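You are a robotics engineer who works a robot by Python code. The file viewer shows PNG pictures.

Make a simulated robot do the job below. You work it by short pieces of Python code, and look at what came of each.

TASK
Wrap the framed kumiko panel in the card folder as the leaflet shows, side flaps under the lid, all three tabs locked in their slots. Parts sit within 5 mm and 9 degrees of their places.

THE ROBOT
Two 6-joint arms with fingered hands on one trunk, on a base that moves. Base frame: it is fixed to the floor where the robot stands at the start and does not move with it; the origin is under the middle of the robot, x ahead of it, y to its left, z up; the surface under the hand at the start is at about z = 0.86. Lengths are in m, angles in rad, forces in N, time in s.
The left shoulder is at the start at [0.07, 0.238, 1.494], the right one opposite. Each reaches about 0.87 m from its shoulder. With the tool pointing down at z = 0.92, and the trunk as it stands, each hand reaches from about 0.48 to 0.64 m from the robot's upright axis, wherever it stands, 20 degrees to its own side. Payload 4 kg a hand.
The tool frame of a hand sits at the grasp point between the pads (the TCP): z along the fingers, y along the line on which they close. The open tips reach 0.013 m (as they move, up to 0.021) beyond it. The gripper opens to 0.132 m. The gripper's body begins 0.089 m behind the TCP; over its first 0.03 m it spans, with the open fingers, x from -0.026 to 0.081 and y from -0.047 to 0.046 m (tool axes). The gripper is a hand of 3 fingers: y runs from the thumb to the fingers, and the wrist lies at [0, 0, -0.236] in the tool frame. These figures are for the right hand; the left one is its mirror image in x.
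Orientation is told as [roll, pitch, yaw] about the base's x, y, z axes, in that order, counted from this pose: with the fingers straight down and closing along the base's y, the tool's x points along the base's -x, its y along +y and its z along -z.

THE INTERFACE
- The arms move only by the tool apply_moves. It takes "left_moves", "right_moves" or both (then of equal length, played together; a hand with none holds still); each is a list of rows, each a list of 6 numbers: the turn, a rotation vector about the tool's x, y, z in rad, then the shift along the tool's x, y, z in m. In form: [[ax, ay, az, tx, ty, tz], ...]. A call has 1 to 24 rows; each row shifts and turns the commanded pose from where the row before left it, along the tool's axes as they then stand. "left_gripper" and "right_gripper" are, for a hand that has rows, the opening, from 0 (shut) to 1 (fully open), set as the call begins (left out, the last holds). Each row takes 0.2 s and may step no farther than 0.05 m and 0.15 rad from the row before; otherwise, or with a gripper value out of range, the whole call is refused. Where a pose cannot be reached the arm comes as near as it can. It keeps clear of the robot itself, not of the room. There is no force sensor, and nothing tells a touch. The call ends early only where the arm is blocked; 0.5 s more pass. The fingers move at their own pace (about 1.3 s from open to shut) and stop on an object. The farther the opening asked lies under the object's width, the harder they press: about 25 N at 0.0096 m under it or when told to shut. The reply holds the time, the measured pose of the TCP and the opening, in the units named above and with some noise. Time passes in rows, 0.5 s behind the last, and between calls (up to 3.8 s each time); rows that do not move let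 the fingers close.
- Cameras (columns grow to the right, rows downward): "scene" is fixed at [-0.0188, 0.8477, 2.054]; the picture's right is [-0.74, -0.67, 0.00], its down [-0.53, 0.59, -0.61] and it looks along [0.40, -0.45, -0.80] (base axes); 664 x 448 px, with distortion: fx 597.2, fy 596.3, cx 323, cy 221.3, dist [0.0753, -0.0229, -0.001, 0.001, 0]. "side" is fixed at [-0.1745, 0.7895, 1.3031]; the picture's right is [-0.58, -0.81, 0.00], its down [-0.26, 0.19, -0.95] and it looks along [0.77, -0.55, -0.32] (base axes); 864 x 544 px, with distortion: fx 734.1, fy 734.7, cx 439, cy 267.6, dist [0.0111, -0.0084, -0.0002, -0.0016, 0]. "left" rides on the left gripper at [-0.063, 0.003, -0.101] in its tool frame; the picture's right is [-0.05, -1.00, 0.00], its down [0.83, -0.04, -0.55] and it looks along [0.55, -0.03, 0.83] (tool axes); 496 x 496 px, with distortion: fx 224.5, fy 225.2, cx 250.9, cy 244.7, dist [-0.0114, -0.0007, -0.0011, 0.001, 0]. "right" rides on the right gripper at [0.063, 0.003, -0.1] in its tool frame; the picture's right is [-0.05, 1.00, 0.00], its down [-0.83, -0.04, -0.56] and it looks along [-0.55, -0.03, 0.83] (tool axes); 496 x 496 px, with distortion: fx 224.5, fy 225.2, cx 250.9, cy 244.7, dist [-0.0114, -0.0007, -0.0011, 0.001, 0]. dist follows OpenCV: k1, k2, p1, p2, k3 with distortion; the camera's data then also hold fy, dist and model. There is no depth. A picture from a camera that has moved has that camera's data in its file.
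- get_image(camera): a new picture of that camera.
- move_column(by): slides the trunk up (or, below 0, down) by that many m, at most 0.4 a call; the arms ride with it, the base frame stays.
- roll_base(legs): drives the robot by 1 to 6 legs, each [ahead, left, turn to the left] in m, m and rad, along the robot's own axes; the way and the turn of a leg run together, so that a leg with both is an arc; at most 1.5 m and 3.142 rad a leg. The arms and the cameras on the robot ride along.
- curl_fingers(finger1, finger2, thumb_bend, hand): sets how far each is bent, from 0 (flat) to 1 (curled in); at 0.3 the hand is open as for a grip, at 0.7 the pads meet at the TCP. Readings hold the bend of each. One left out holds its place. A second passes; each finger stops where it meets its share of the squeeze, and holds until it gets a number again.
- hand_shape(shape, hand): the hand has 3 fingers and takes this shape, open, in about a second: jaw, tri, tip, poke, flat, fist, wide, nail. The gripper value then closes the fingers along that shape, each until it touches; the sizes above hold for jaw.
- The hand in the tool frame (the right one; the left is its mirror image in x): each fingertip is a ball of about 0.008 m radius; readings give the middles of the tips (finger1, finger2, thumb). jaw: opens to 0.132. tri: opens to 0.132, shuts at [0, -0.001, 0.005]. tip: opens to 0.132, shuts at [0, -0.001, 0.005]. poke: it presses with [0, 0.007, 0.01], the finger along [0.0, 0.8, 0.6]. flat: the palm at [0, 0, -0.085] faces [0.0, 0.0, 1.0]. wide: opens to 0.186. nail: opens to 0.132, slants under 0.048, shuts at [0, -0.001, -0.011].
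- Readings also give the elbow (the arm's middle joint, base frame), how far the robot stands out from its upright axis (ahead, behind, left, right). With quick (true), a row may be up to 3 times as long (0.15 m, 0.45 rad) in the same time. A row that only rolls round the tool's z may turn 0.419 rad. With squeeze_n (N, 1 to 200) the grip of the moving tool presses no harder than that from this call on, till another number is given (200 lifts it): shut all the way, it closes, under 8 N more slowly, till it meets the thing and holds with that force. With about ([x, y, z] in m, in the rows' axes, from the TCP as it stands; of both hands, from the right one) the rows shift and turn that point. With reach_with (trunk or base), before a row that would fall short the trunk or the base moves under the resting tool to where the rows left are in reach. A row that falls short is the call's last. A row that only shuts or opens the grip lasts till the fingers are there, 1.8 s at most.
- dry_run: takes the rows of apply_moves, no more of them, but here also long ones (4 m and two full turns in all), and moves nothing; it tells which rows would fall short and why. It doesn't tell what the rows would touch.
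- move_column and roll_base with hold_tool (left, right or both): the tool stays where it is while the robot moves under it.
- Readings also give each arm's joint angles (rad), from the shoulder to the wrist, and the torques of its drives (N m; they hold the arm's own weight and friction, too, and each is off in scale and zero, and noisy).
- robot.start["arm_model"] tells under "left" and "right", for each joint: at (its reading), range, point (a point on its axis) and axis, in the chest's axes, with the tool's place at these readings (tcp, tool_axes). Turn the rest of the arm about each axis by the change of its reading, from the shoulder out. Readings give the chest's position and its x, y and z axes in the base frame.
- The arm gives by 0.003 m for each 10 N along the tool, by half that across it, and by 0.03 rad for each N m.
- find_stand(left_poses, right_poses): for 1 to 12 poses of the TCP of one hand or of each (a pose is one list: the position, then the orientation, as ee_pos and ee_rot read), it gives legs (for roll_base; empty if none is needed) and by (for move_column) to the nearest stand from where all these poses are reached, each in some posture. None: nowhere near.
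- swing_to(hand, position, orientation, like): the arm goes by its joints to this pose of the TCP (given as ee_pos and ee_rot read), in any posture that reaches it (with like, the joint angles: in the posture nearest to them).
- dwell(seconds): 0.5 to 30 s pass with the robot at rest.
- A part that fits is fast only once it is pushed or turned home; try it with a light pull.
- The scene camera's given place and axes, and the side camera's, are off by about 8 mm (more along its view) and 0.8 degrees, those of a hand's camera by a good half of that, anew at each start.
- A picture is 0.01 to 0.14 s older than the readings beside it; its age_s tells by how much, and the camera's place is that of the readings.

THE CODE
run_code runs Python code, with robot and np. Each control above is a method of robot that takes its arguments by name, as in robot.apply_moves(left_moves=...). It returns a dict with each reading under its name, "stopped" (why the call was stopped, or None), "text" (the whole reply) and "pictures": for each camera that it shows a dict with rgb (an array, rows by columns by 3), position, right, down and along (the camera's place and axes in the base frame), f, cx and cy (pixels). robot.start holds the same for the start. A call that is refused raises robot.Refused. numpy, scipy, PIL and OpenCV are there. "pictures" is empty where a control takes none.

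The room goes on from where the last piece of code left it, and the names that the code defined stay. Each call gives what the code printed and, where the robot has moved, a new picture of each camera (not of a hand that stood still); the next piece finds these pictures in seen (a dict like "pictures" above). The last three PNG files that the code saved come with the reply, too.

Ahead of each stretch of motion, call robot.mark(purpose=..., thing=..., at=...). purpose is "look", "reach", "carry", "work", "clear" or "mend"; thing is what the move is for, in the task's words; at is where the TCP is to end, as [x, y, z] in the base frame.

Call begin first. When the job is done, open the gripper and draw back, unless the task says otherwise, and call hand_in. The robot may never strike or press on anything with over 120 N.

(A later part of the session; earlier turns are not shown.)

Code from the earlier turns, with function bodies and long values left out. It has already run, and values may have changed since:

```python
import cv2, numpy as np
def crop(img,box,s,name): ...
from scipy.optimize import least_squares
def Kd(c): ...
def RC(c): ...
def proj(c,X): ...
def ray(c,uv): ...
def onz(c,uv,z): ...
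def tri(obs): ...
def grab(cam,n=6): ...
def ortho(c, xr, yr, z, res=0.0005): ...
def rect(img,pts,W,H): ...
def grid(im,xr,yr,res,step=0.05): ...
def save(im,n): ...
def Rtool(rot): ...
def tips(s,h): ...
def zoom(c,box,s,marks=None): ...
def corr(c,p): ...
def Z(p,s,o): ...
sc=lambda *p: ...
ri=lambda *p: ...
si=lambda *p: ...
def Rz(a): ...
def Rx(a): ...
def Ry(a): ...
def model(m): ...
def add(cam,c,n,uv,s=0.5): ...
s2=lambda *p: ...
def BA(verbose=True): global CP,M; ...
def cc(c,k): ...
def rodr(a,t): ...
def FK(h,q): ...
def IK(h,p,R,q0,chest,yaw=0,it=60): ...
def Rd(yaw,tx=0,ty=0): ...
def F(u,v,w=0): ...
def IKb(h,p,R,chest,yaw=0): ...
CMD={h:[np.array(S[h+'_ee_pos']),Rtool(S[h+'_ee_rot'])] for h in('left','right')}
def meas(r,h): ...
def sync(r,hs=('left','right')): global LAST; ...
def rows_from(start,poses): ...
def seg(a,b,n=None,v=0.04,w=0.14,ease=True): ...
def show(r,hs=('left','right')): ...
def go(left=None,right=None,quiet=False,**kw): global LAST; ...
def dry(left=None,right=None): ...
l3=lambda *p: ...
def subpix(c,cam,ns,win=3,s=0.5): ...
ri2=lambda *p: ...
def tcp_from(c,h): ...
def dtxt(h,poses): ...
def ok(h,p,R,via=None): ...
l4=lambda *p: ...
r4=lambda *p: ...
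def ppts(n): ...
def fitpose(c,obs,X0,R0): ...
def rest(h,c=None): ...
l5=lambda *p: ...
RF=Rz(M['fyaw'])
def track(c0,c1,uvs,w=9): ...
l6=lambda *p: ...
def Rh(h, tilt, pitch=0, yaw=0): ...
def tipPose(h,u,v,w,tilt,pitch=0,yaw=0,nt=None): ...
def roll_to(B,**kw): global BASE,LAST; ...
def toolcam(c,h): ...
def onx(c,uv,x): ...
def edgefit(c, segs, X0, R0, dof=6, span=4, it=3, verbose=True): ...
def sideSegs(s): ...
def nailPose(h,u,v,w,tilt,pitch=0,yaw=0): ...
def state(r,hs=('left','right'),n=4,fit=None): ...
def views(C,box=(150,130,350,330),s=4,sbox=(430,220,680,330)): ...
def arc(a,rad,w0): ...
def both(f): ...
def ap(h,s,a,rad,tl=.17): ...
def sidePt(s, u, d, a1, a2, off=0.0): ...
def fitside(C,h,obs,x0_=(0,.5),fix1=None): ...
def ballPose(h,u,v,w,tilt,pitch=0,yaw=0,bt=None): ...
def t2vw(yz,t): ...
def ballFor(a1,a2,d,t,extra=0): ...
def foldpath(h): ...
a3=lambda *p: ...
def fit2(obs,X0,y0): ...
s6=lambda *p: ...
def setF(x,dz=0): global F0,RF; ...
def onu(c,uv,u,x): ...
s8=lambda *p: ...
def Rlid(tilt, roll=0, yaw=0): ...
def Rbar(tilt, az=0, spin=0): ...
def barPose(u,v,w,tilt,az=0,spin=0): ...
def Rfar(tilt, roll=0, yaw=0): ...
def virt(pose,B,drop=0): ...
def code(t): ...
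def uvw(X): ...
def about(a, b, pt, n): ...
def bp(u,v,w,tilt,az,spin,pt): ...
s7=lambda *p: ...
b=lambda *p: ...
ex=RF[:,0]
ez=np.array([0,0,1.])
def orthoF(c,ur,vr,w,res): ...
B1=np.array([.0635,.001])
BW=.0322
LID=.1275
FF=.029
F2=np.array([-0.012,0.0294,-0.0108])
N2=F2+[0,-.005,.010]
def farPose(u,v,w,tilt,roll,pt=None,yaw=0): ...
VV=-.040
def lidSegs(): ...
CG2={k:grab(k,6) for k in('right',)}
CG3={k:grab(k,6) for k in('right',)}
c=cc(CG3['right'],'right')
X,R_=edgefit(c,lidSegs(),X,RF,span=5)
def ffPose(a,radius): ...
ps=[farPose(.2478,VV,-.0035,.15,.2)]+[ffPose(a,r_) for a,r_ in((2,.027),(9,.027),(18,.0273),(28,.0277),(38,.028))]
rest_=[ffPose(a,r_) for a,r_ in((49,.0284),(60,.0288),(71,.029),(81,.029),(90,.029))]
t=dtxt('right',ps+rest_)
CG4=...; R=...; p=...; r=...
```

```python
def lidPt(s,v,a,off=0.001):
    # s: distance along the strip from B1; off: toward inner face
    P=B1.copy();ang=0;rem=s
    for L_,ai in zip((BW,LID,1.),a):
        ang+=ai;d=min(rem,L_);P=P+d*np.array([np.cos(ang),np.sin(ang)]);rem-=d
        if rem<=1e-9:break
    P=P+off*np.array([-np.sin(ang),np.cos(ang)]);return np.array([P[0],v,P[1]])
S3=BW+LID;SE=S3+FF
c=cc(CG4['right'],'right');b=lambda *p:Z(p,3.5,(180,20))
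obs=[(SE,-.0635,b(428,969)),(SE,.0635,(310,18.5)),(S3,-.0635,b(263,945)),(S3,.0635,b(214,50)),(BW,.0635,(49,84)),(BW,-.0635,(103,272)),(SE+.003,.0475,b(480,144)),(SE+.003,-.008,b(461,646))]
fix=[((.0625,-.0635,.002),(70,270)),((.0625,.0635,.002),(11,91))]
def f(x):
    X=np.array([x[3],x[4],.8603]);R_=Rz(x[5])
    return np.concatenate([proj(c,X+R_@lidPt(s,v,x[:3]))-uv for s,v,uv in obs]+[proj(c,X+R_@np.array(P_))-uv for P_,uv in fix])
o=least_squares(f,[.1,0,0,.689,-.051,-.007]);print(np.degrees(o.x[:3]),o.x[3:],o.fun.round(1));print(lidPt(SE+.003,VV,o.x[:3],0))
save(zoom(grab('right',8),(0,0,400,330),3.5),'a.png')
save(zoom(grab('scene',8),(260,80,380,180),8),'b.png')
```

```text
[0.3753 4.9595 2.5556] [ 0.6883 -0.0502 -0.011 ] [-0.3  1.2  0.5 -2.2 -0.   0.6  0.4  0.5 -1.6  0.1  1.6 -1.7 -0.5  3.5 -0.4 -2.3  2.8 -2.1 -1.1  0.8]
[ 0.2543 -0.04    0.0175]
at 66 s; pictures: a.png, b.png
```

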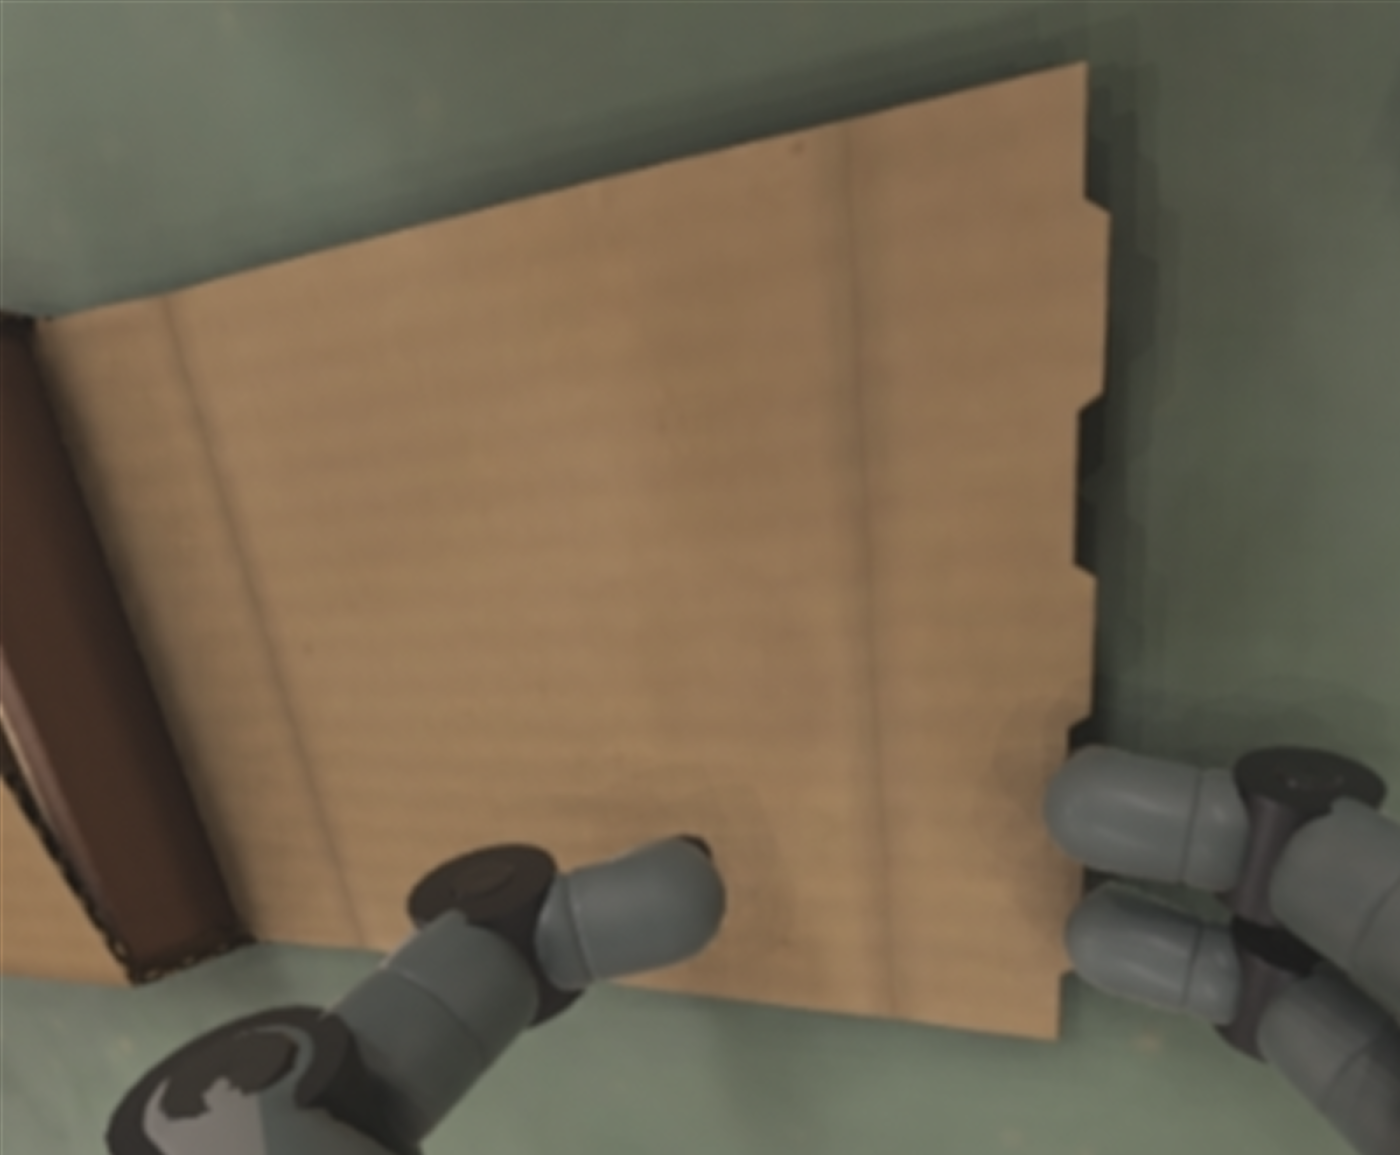

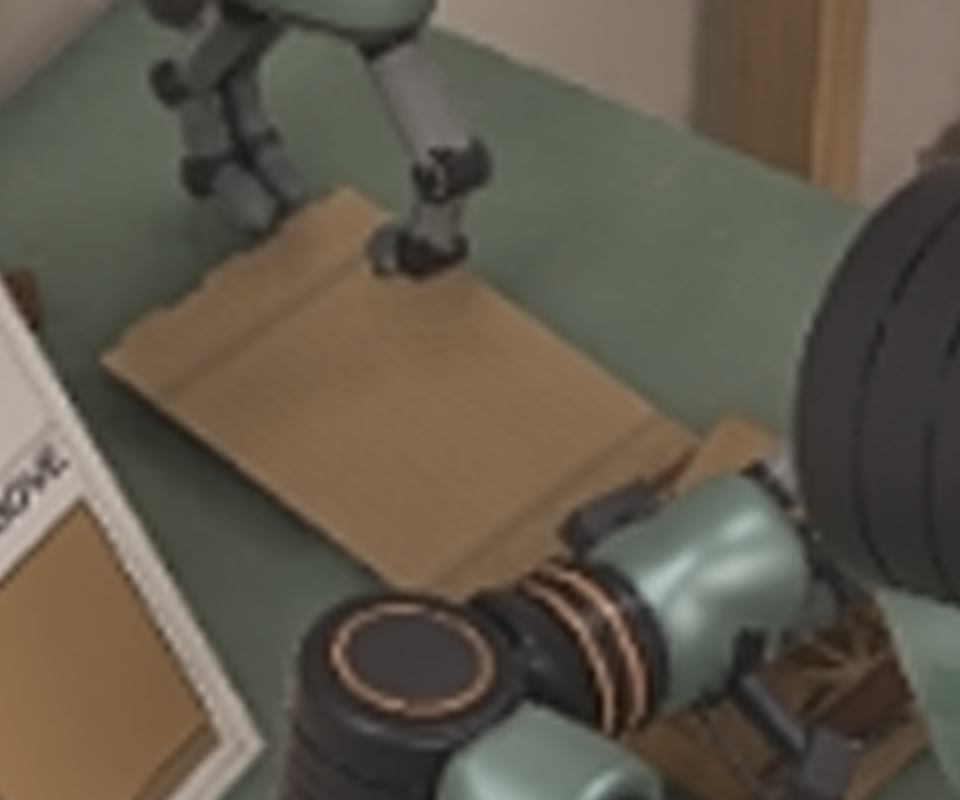

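```python
def lidArc(ph,radius,tilt,roll):
    a=np.radians(ph);return farPose(.0932+radius*np.cos(a),VV,-.0025+radius*np.sin(a),tilt,roll)
for ph in(12,22,32,42,52,62,70):
    s=''
    for tilt in(.1,.22,.35):
        for roll in(.22,.3,.4,.5,.6,.7,.8,.9):
            t=dtxt('right',[lidArc(ph,.154,tilt,roll)])
            if t.startswith('every'): s+=' tilt %.2f roll %.2f |'%(tilt,roll);break
        else: s+=' tilt %.2f %s|'%(tilt,code(t))
    print(ph,s)
```

```text
12  tilt 0.10 roll 0.40 | tilt 0.22 roll 0.22 | tilt 0.35 roll 0.22 |
22  tilt 0.10 roll 0.40 | tilt 0.22 roll 0.30 | tilt 0.35 roll 0.22 |
32  tilt 0.10 roll 0.50 | tilt 0.22 roll 0.40 | tilt 0.35 roll 0.50 |
42  tilt 0.10 roll 0.60 | tilt 0.22 roll 0.70 | tilt 0.35 roll 0.70 |
52  tilt 0.10 roll 0.70 | tilt 0.22 roll 0.80 | tilt 0.35 roll 0.90 |
62  tilt 0.10 roll 0.90 | tilt 0.22 roll 0.90 | tilt 0.35  joint 5 at its end (1 is at |
70  tilt 0.10 roll 0.90 | tilt 0.22  joint 5 at its end (1 is at | tilt 0.35  joint 5 at its end (1 is at |
at 66 s; pictures: scene, side
```

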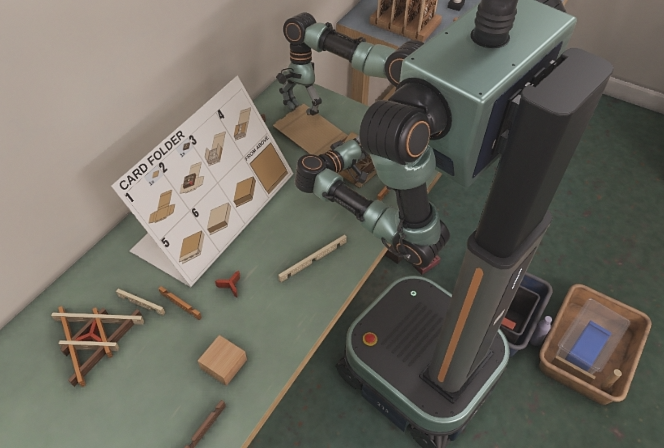

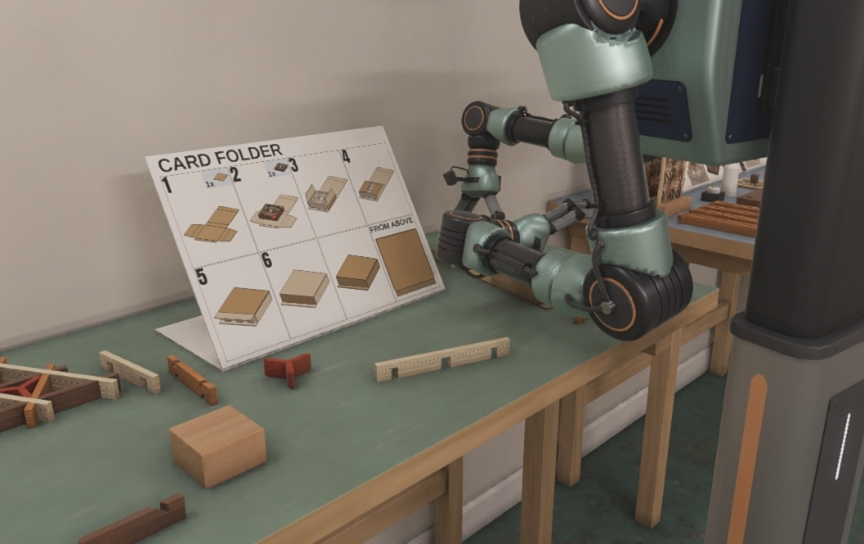

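```python
for ph in(22,32,42,52,62,70):
    s=''
    for tilt in(0,-.1,-.2,-.35,-.5):
        for roll in(.3,.4,.5,.55,.6,.65,.7,.8,.9):
            t=dtxt('right',[lidArc(ph,.154,tilt,roll)])
            if t.startswith('every'): s+=' %.2f: %.2f |'%(tilt,roll);break
        else: s+=' %.2f %s|'%(tilt,code(t))
    print(ph,s)
print('trunk +0.11 (virtual)')
for ph in(22,32,42,52,62,70):
    s=''
    for tilt in(.3,.15,0):
        for roll in(.2,.3,.4,.5,.6,.7,.8,.9):
            p,R=lidArc(ph,.154,tilt,roll);t=dtxt('right',[(p-ez*.11,R)])
            if t.startswith('every'): s+=' %.2f: %.2f |'%(tilt,roll);break
        else: s+=' %.2f %s|'%(tilt,code(t))
    print(ph,s)
```

```text
22  0.00: 0.50 | -0.10: 0.60 | -0.20: 0.70 | -0.35: 0.80 | -0.50: 0.90 |
32  0.00: 0.55 | -0.10: 0.65 | -0.20: 0.80 | -0.35: 0.90 | -0.50  bod|
42  0.00: 0.65 | -0.10: 0.80 | -0.20: 0.80 | -0.35  bod| -0.50  bod|
52  0.00: 0.80 | -0.10: 0.80 | -0.20: 0.90 | -0.35  bod| -0.50  bod|
62  0.00: 0.90 | -0.10: 0.90 | -0.20  bod| -0.35  bod| -0.50  bod|
70  0.00: 0.90 | -0.10  bod| -0.20  bod| -0.35  bod| -0.50  bod|
trunk +0.11 (virtual)
22  0.30: 0.30 | 0.15: 0.20 | 0.00: 0.50 |
32  0.30: 0.20 | 0.15: 0.40 | 0.00: 0.50 |
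42  0.30: 0.30 | 0.15: 0.50 | 0.00: 0.60 |
52  0.30: 0.40 | 0.15: 0.60 | 0.00: 0.70 |
62  0.30: 0.60 | 0.15: 0.70 | 0.00: 0.80 |
70  0.30: 0.60 | 0.15: 0.80 | 0.00: 0.90 |
at 66 s; pictures: scene, side
```

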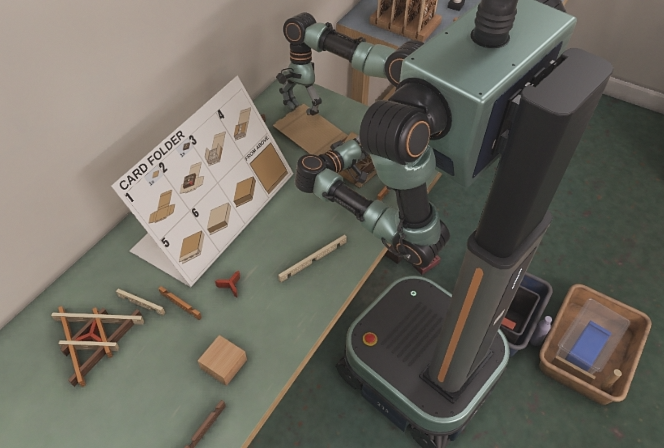

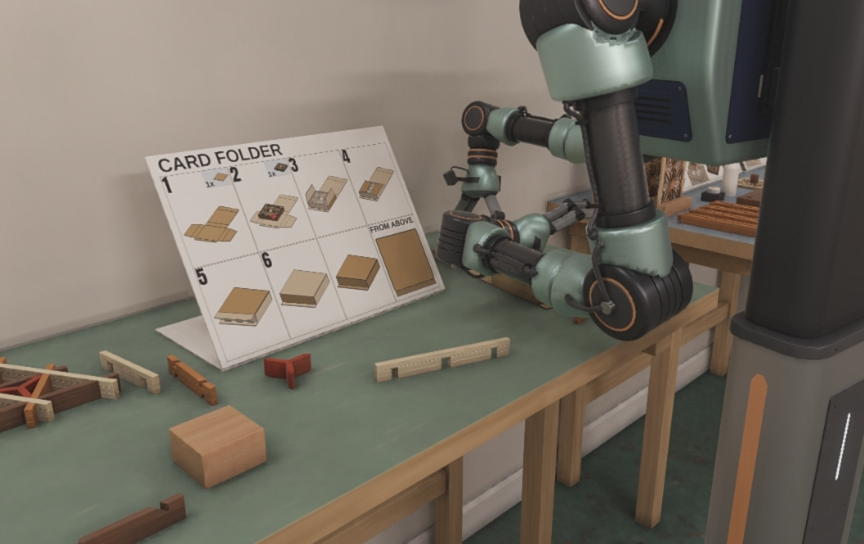

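```python
NC=N2+[-.004,0,0]
d0=Rfar(.15,.2)@(NC-N2);d0=RF.T@d0;print(d0)
def lidArc(ph,radius,tilt,roll):
    a=np.radians(ph);return farPose(.0932+d0[0]+radius*np.cos(a),VV+d0[1],-.0025+d0[2]+radius*np.sin(a),tilt,roll,pt=NC)
sch=[(10,.152,.22,.27),(15,.153,.2,.33),(21,.1535,.18,.40),(27,.154,.16,.48),(33,.154,.14,.56),(39,.154,.12,.64),(45,.1543,.1,.72),(51,.1545,.1,.79),(55.5,.1545,.09,.85),(59,.1545,.08,.89)]
ps=[lidArc(*x) for x in sch];rel=[lidArc(58.5,.160,.08,.9),lidArc(56,.172,.08,.92)]
t=dtxt('right',ps+rel);print(t)
if t.startswith('every'):
    robot.mark(purpose='work',thing='lid of the card folder',at=[float(x) for x in ps[-1][0]])
    r=go(right=ps[:5])
    CH=grab('right',4);print(r['right_fingertips']);save(zoom(CH,(0,0,400,400),2.5),'a.png')
```

```text
[-0.0001 -0.0039 -0.0008]
every row is in reach
right fingertips at the last pose, as now bent (base frame): [[0.884, -0.087, 1.029], [0.886, -0.101, 1.009], [0.822, -0.094, 1.024]]
t 67.8 stopped None
right pos [ 0.8874 -0.0822  0.9532] err mm [-0.1  0.6 -0.1] roterr [ 0.003 -0.003  0.001] w 0.0418 q [0.595, -0.187, 0.0, 1.326, 0.456, -1.948, 0.328] tq [12.29, -2.66, -0.77, 5.84, 0.91, -0.09, -0.22]
[[0.0119, 0.03, -0.0118], [-0.0118, 0.0286, -0.0109], [0.0004, -0.0316, -0.0119]]
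at 68 s; pictures: scene, right, side, a.png
```

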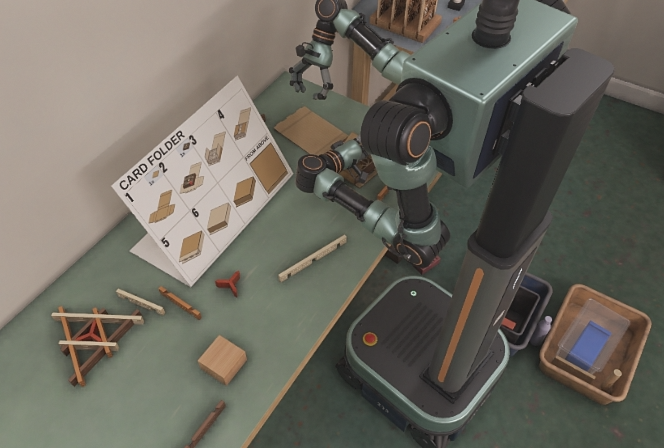

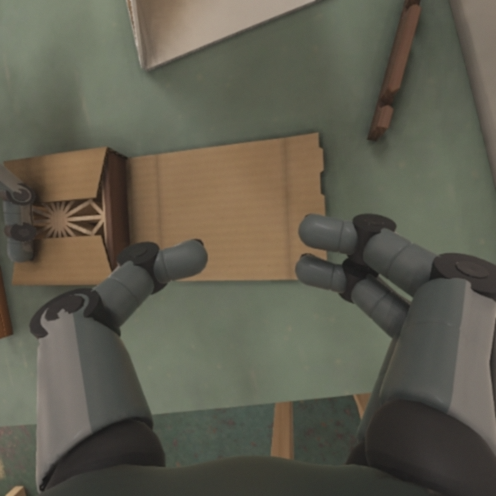

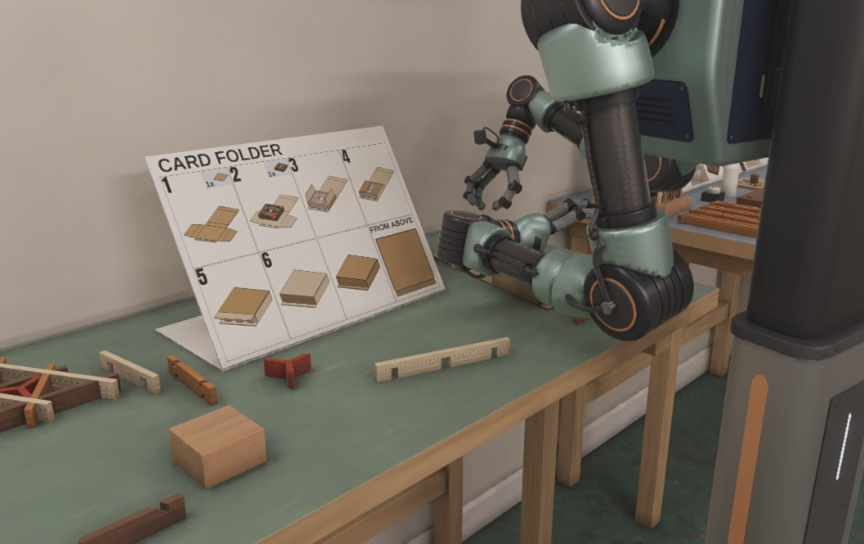

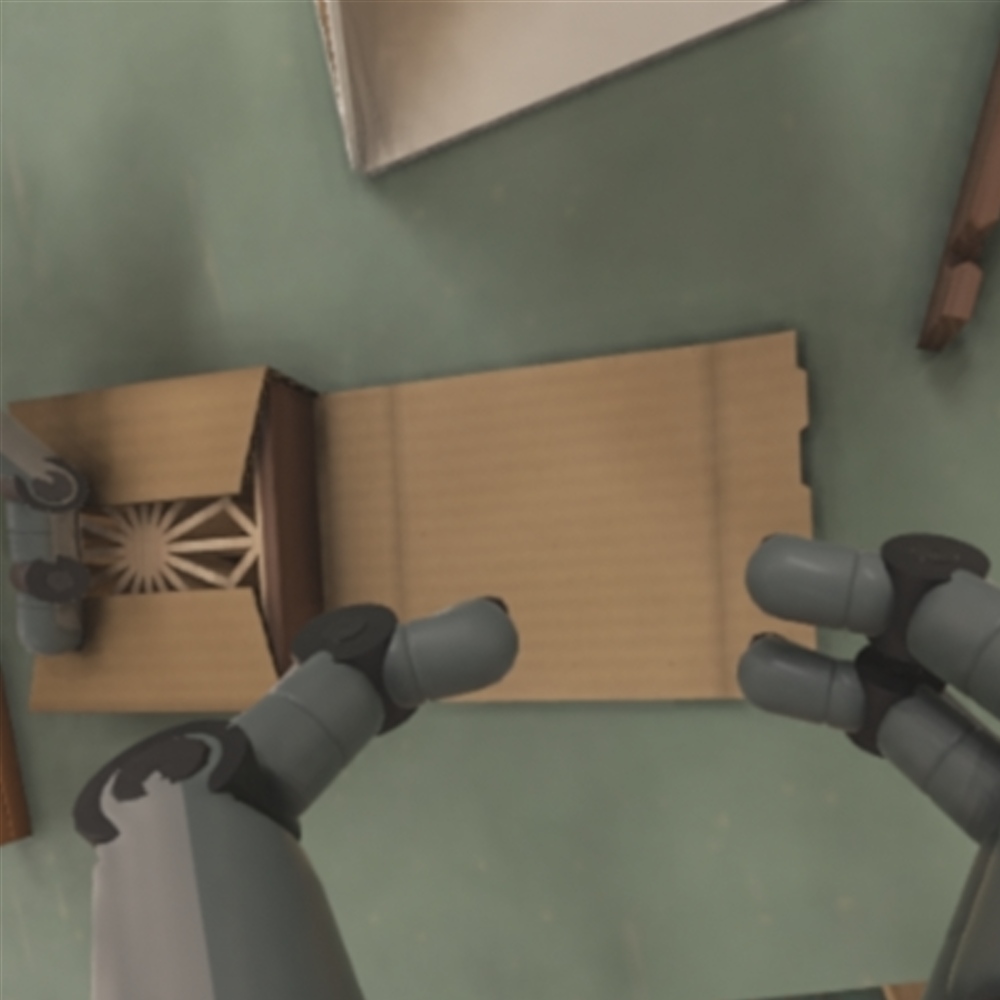

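```python
CH=grab('right',10);c=cc(CH,'right');b=lambda *p:Z(p,2.5,(0,0))
obs=[(SE,.0635,b(794,331)),(S3,.0635,b(708,345)),(S3,-.0635,b(726,699)),(BW,.0635,b(392,386)),(SE+.003,.0475,b(806,371)),(SE+.003,.032,b(808,425))]
fix=[((.0625,.0635,.002),b(319,394))]
def f(x):
    X=np.array([x[3],x[4],.8605]);R_=Rz(x[5])
    return np.concatenate([proj(c,X+R_@lidPt(s,v,x[:3]))-uv for s,v,uv in obs]+[proj(c,X+R_@np.array(P_))-uv for P_,uv in fix])
o=least_squares(f,[.0,0,0,.689,-.051,-.007]);print(np.degrees(o.x[:3]),o.x[3:],o.fun.round(1))
SS=grab('scene',10)
save(orthoF(c,(-.08,.28),(-.09,.09),.002,.0003),'a.png')
save(np.hstack([zoom(SS,(265,95,365,175),7,proj(cc(SS,'scene'),[F(.2523,.0635,.002),F(.2523,-.0635,.002),F(.2233,.0635,.002),F(.0957,.0635,.002)])),zoom(grab('left',4),(310,126,496,326),2.8)]),'b.png')
```

```text
[-3.2654  4.6707  7.1089] [ 0.6858 -0.0531 -0.0151] [ 0.4 -0.5  1.2 -0.  -0.4 -0.  -0.   0.3 -0.   1.8 -0.2 -1.5 -1.2  0.1]
at 68 s; pictures: a.png, b.png
```

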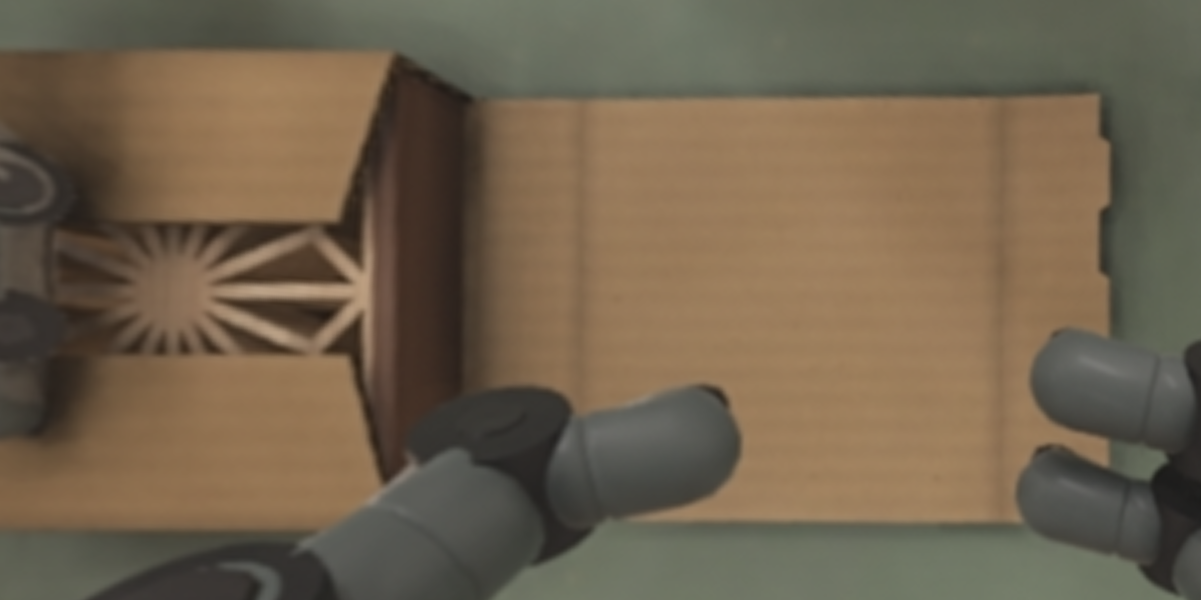

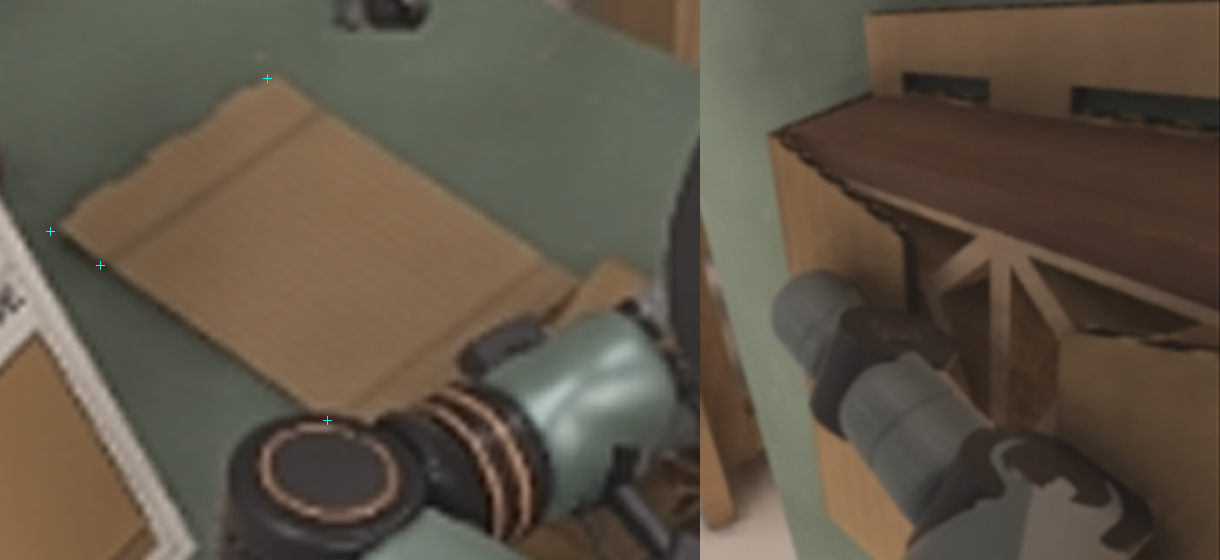

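```python
def arcP(ph,v,tilt,roll,dz):
    a=np.radians(ph);p,R=farPose(.091+.155*np.cos(a),v,-.0025+.155*np.sin(a),tilt,roll);return (p-ez*dz,R)
for dz in(.04,.06,.08):
  for v in(-.0425,-.059):
    s=''
    for ph,tilts in((-1,(.12,.17)),(15,(.15,.25)),(30,(.2,.3)),(42,(.2,.3)),(50,(.15,.22,.3))):
        best=None
        for tilt in tilts:
            for roll in(.1,.2,.3,.4,.5,.6,.7):
                p=arcP(ph,v,tilt,roll,dz)
                if ph<0: p=(p[0]+ex*.013,p[1])
                if dtxt('right',[p]).startswith('every'):
                    if best is None or roll<best[1]: best=(tilt,roll)
                    break
        s+=' %d:%s'%(ph,best)
    print(dz,v,s)
```

```text
0.04 -0.0425  -1:(0.12, 0.1) 15:(0.25, 0.1) 30:(0.3, 0.2) 42:(0.2, 0.4) 50:(0.15, 0.6)
0.04 -0.059  -1:(0.12, 0.1) 15:(0.25, 0.1) 30:(0.3, 0.1) 42:(0.2, 0.5) 50:(0.15, 0.6)
0.06 -0.0425  -1:(0.12, 0.1) 15:(0.25, 0.1) 30:(0.3, 0.1) 42:(0.3, 0.3) 50:(0.22, 0.5)
0.06 -0.059  -1:(0.12, 0.1) 15:(0.25, 0.1) 30:(0.3, 0.1) 42:(0.3, 0.3) 50:(0.15, 0.5)
0.08 -0.0425  -1:(0.12, 0.3) 15:(0.25, 0.1) 30:(0.3, 0.1) 42:(0.3, 0.3) 50:(0.3, 0.4)
0.08 -0.059  -1:(0.12, 0.2) 15:(0.15, 0.1) 30:(0.3, 0.1) 42:(0.3, 0.2) 50:(0.22, 0.4)
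at 68 s; pictures: scene, side
```

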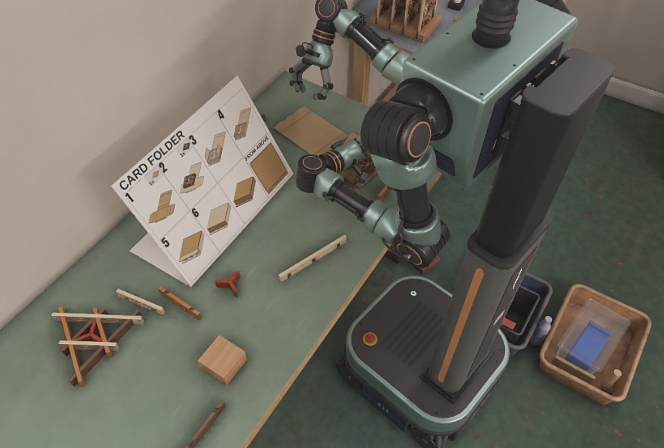

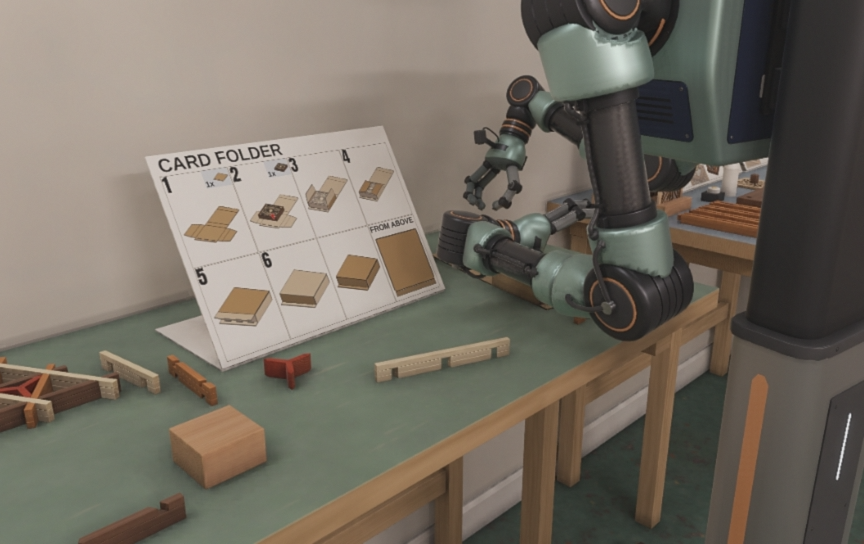

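```python
robot.mark(purpose='mend',thing='lid of the card folder',at=[0.915,-0.08,0.868])
pL1=tcp_from(grab('left',1),'left')
r=robot.move_column(by=0.06,hold_tool='left');LAST=r
rest('right');cl=grab('left',1);rest('left',cl);print('left drift',CMD['left'][0]-pL1[0],r['left_fingertips'],r['left_joint torques'])
VV=-.0415
tg=farPose(.259,VV,.001,.13,.12);mid=farPose(.259,VV,.03,.13,.15)
ps=seg(CMD['right'],mid,n=5)+seg(mid,tg,n=3)
t=dtxt('right',ps+[farPose(.259,VV,-.004,.13,.12)]);print(t)
if t.startswith('every'):
    pl,Rl=CMD['left']
    r=go(right=ps,left=[(pl-ez*z,Rl) for z in(.001,.002,.003)])
    CI={k:grab(k,8) for k in('left','right')}
    c=cc(CI['right'],'right');X,R_=edgefit(c,lidSegs(),[.686,-.053,.8603],RF,span=6)
    p,R=tcp_from(CI['right'],'right');print('nail',uvw(p+R@N2),'fitted',R_.T@(p+R@N2-X),r['right_fingertips'],r['left_fingertips'])
    save(np.hstack([zoom(CI['right'],(200,0,400,330),3),zoom(CI['left'],(310,106,496,326),4.5)]),'a.png')
```

```text
left drift [-0.0002 -0.0001  0.0001] [[-0.0119, 0.0549, 0.0047], [0.0113, 0.0552, 0.0047], [0.0005, -0.056, 0.0036]] [2.82, -1.37, -1.03, 1.74, -1.33, 1.2, -0.13]
every row is in reach
right fingertips at the last pose, as now bent (base frame): [[0.955, -0.072, 0.871], [0.953, -0.096, 0.868], [0.894, -0.084, 0.878]]
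t 72.1 stopped None
left pos [ 0.6342 -0.0825  0.9499] err mm [-0.3 -0.   0.7] roterr [-0.    -0.008  0.004] w 0.0954 q [-0.278, -0.131, 0.0, 1.73, 1.255, -1.669, -2.077] tq [1.73, 0.06, -1.09, -0.48, -2.24, 1.48, -0.07]
right pos [ 0.9239 -0.0821  0.8688] err mm [0.7 0.7 2.4] roterr [-0.004 -0.006  0.001] w 0.0418 q [0.89, -0.288, 0.0, 0.426, -0.037, -1.429, 0.26] tq [13.71, -3.65, -0.41, 5.58, 0.43, -0.13, -0.16]
n 92 rms 0.59 [ 0.6864 -0.052   0.8593] [ 0.0003 -0.0219 -0.0137]
nail [ 0.2597 -0.0421  0.004 ] fitted [ 0.2621 -0.0401  0.0005] [[0.0119, 0.03, -0.0118], [-0.0118, 0.0286, -0.0109], [0.0004, -0.0316, -0.0119]] [[-0.0119, 0.0549, 0.0047], [0.0113, 0.0552, 0.0047], [-0.0003, -0.0552, 0.004]]
at 72 s; pictures: scene, right, side, a.png
```

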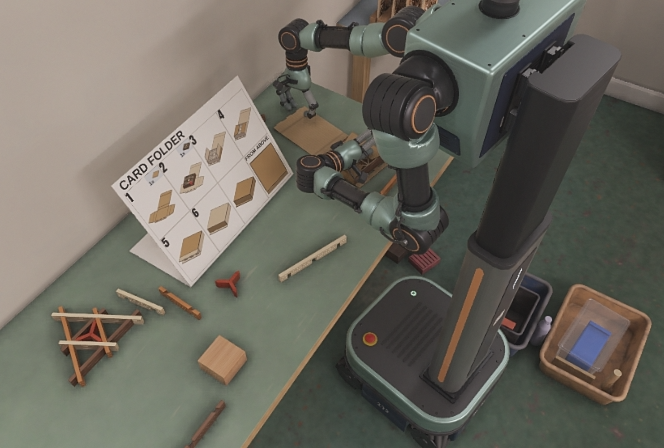

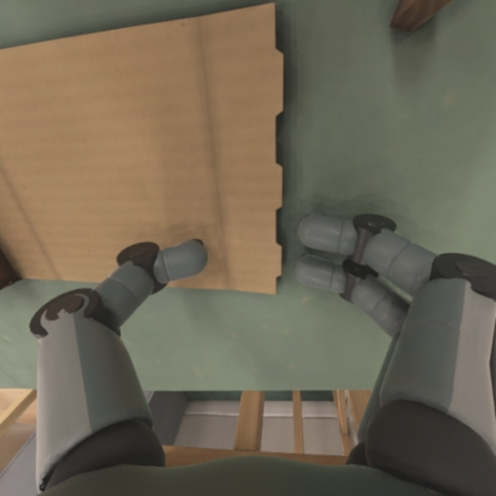

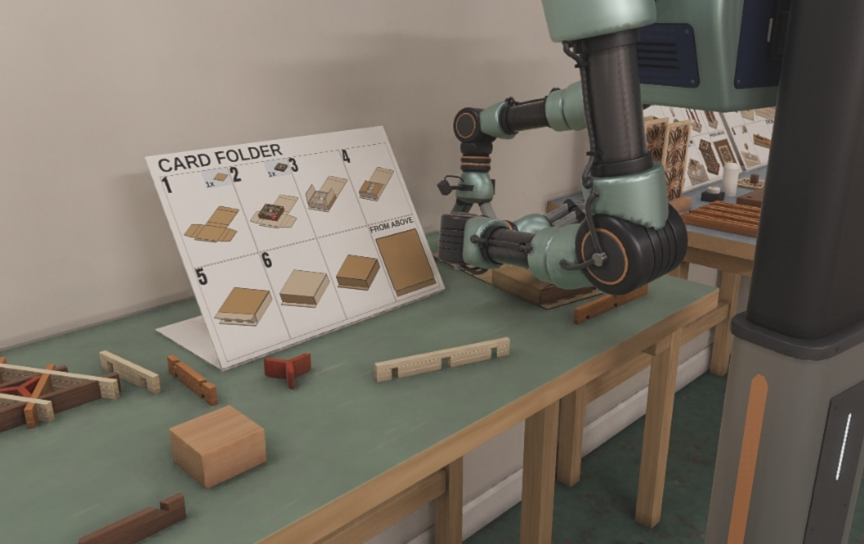

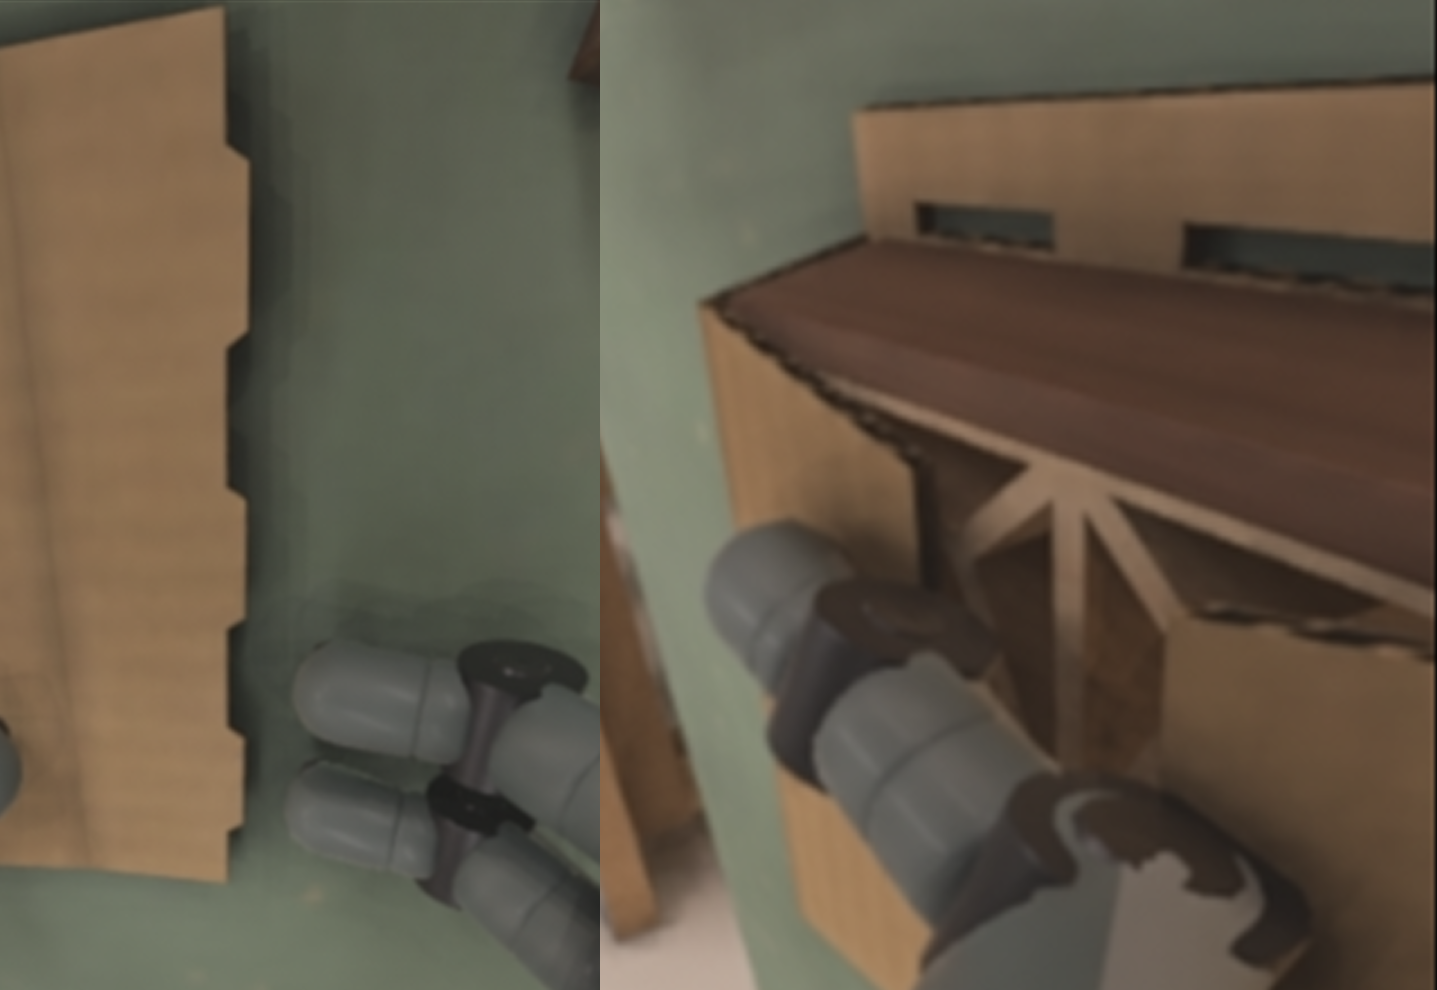

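```python
robot.mark(purpose='work',thing='lid of the card folder',at=[0.85,-0.09,0.985])
r=go(right=[farPose(u,VV,w,.13,.12) for u,w in((.2585,-.0025),(.257,-.0048),(.253,-.0048),(.2495,-.0048),(.2465,-.0048))])
CI2=grab('right',8)
p,R=tcp_from(CI2,'right');print('nail',uvw(p+R@N2),r['right_fingertips'])
save(zoom(CI2,(220,170,400,320),6),'a.png')
```

```text
t 73.5 stopped None
right pos [ 0.9129 -0.0817  0.8627] err mm [2.2 0.9 2.1] roterr [-0.005 -0.008  0.002] w 0.0426 q [0.796, -0.297, 0.0, 0.574, -0.065, -1.487, 0.251] tq [12.26, -3.97, -0.36, 4.88, 0.59, -0.92, -0.16]
nail [ 0.2484 -0.0421 -0.003 ] [[0.0119, 0.03, -0.0118], [-0.0119, 0.0321, -0.0108], [0.0004, -0.0316, -0.0119]]
at 73 s; pictures: scene, right, side, a.png
```

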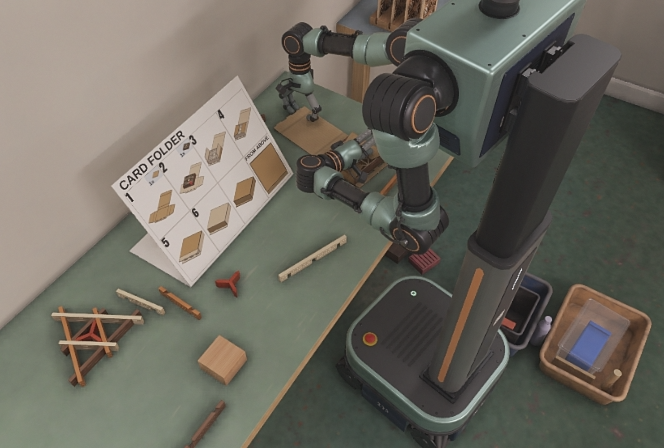

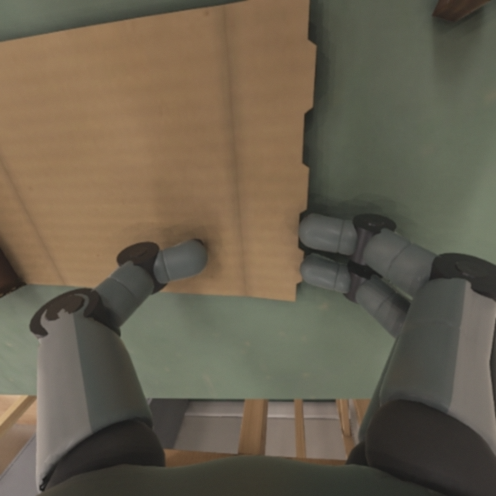

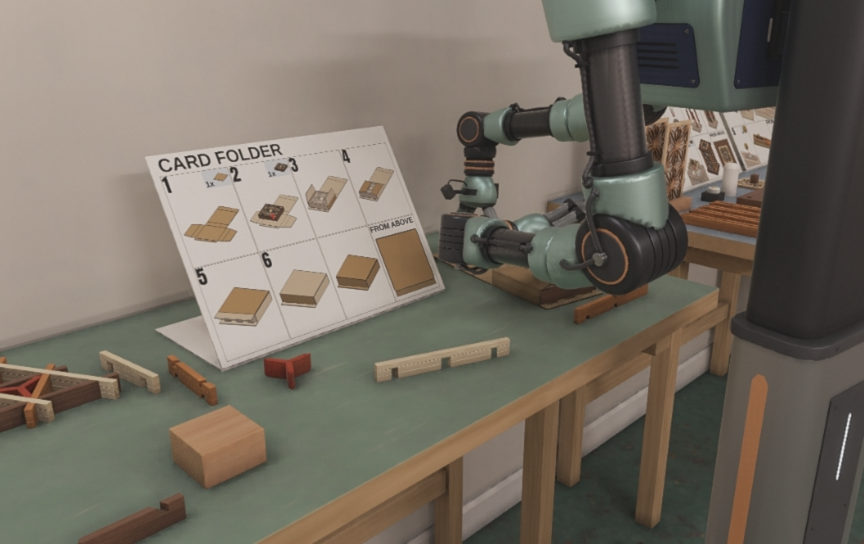

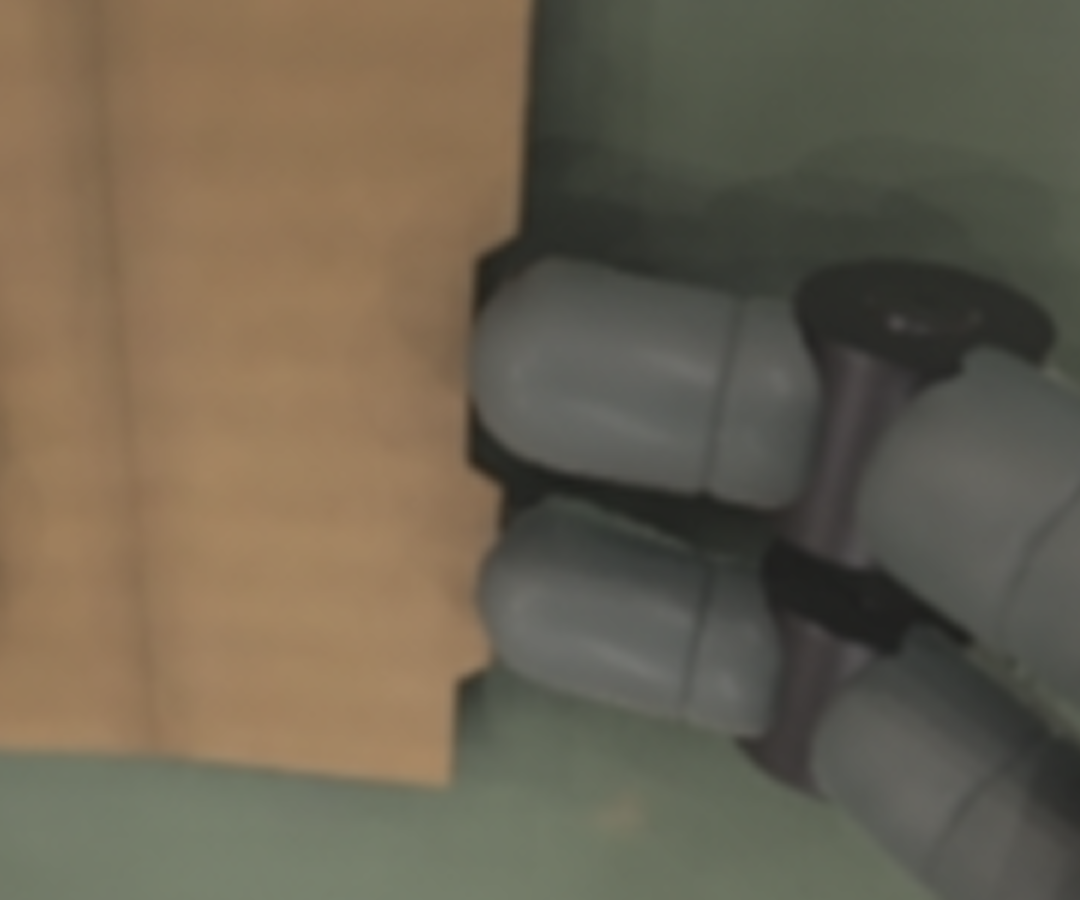

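```python
PB=F2+[0,-.007,.0045]
pb=uvw(CMD['right'][0]+CMD['right'][1]@PB);B2c=np.array([pb[0]+.005-.1593,pb[2]-.0045]);print(pb,B2c)
def lidArc(ph,radius,tilt,roll):
    a=np.radians(ph);return farPose(B2c[0]+radius*np.cos(a),pb[1],B2c[1]+radius*np.sin(a),tilt,roll,pt=PB)
sch=[(3,.1538,.135,.12),(7,.1535,.16,.13),(12,.1533,.19,.15),(17,.1532,.22,.17),(21,.1532,.24,.19),
     (26,.1532,.27,.21),(32,.1533,.29,.24),(38,.1535,.29,.30),(43,.1537,.28,.38),(47.5,.154,.24,.47),(51,.154,.21,.55),(53,.154,.19,.60)]
ps=[lidArc(*x) for x in sch];rel=[lidArc(53,.160,.19,.62),lidArc(50,.172,.19,.64)]
t=dtxt('right',ps+rel);print(t)
if t.startswith('every'):
    r=go(right=ps[:5])
    CH=grab('right',4);print(r['right_fingertips']);save(zoom(CH,(0,0,400,400),2.5),'a.png')
```

```text
[ 0.2452 -0.0422  0.0009] [ 0.0909 -0.0036]
every row is in reach
right fingertips at the last pose, as now bent (base frame): [[0.9, -0.078, 1.007], [0.9, -0.097, 0.993], [0.839, -0.088, 1.012]]
t 74.8 stopped None
right pos [ 0.9013 -0.0824  0.9181] err mm [ 1.7 -0.2  3.7] roterr [-0.001 -0.014  0.006] w 0.0432 q [0.782, -0.283, 0.0, 0.761, 0.037, -1.742, 0.251] tq [11.3, -3.11, -0.52, 3.6, 0.55, -1.72, -0.14]
[[0.0119, 0.03, -0.0118], [-0.012, 0.0313, -0.0115], [0.0004, -0.0316, -0.0119]]
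at 75 s; pictures: scene, right, side, a.png
```

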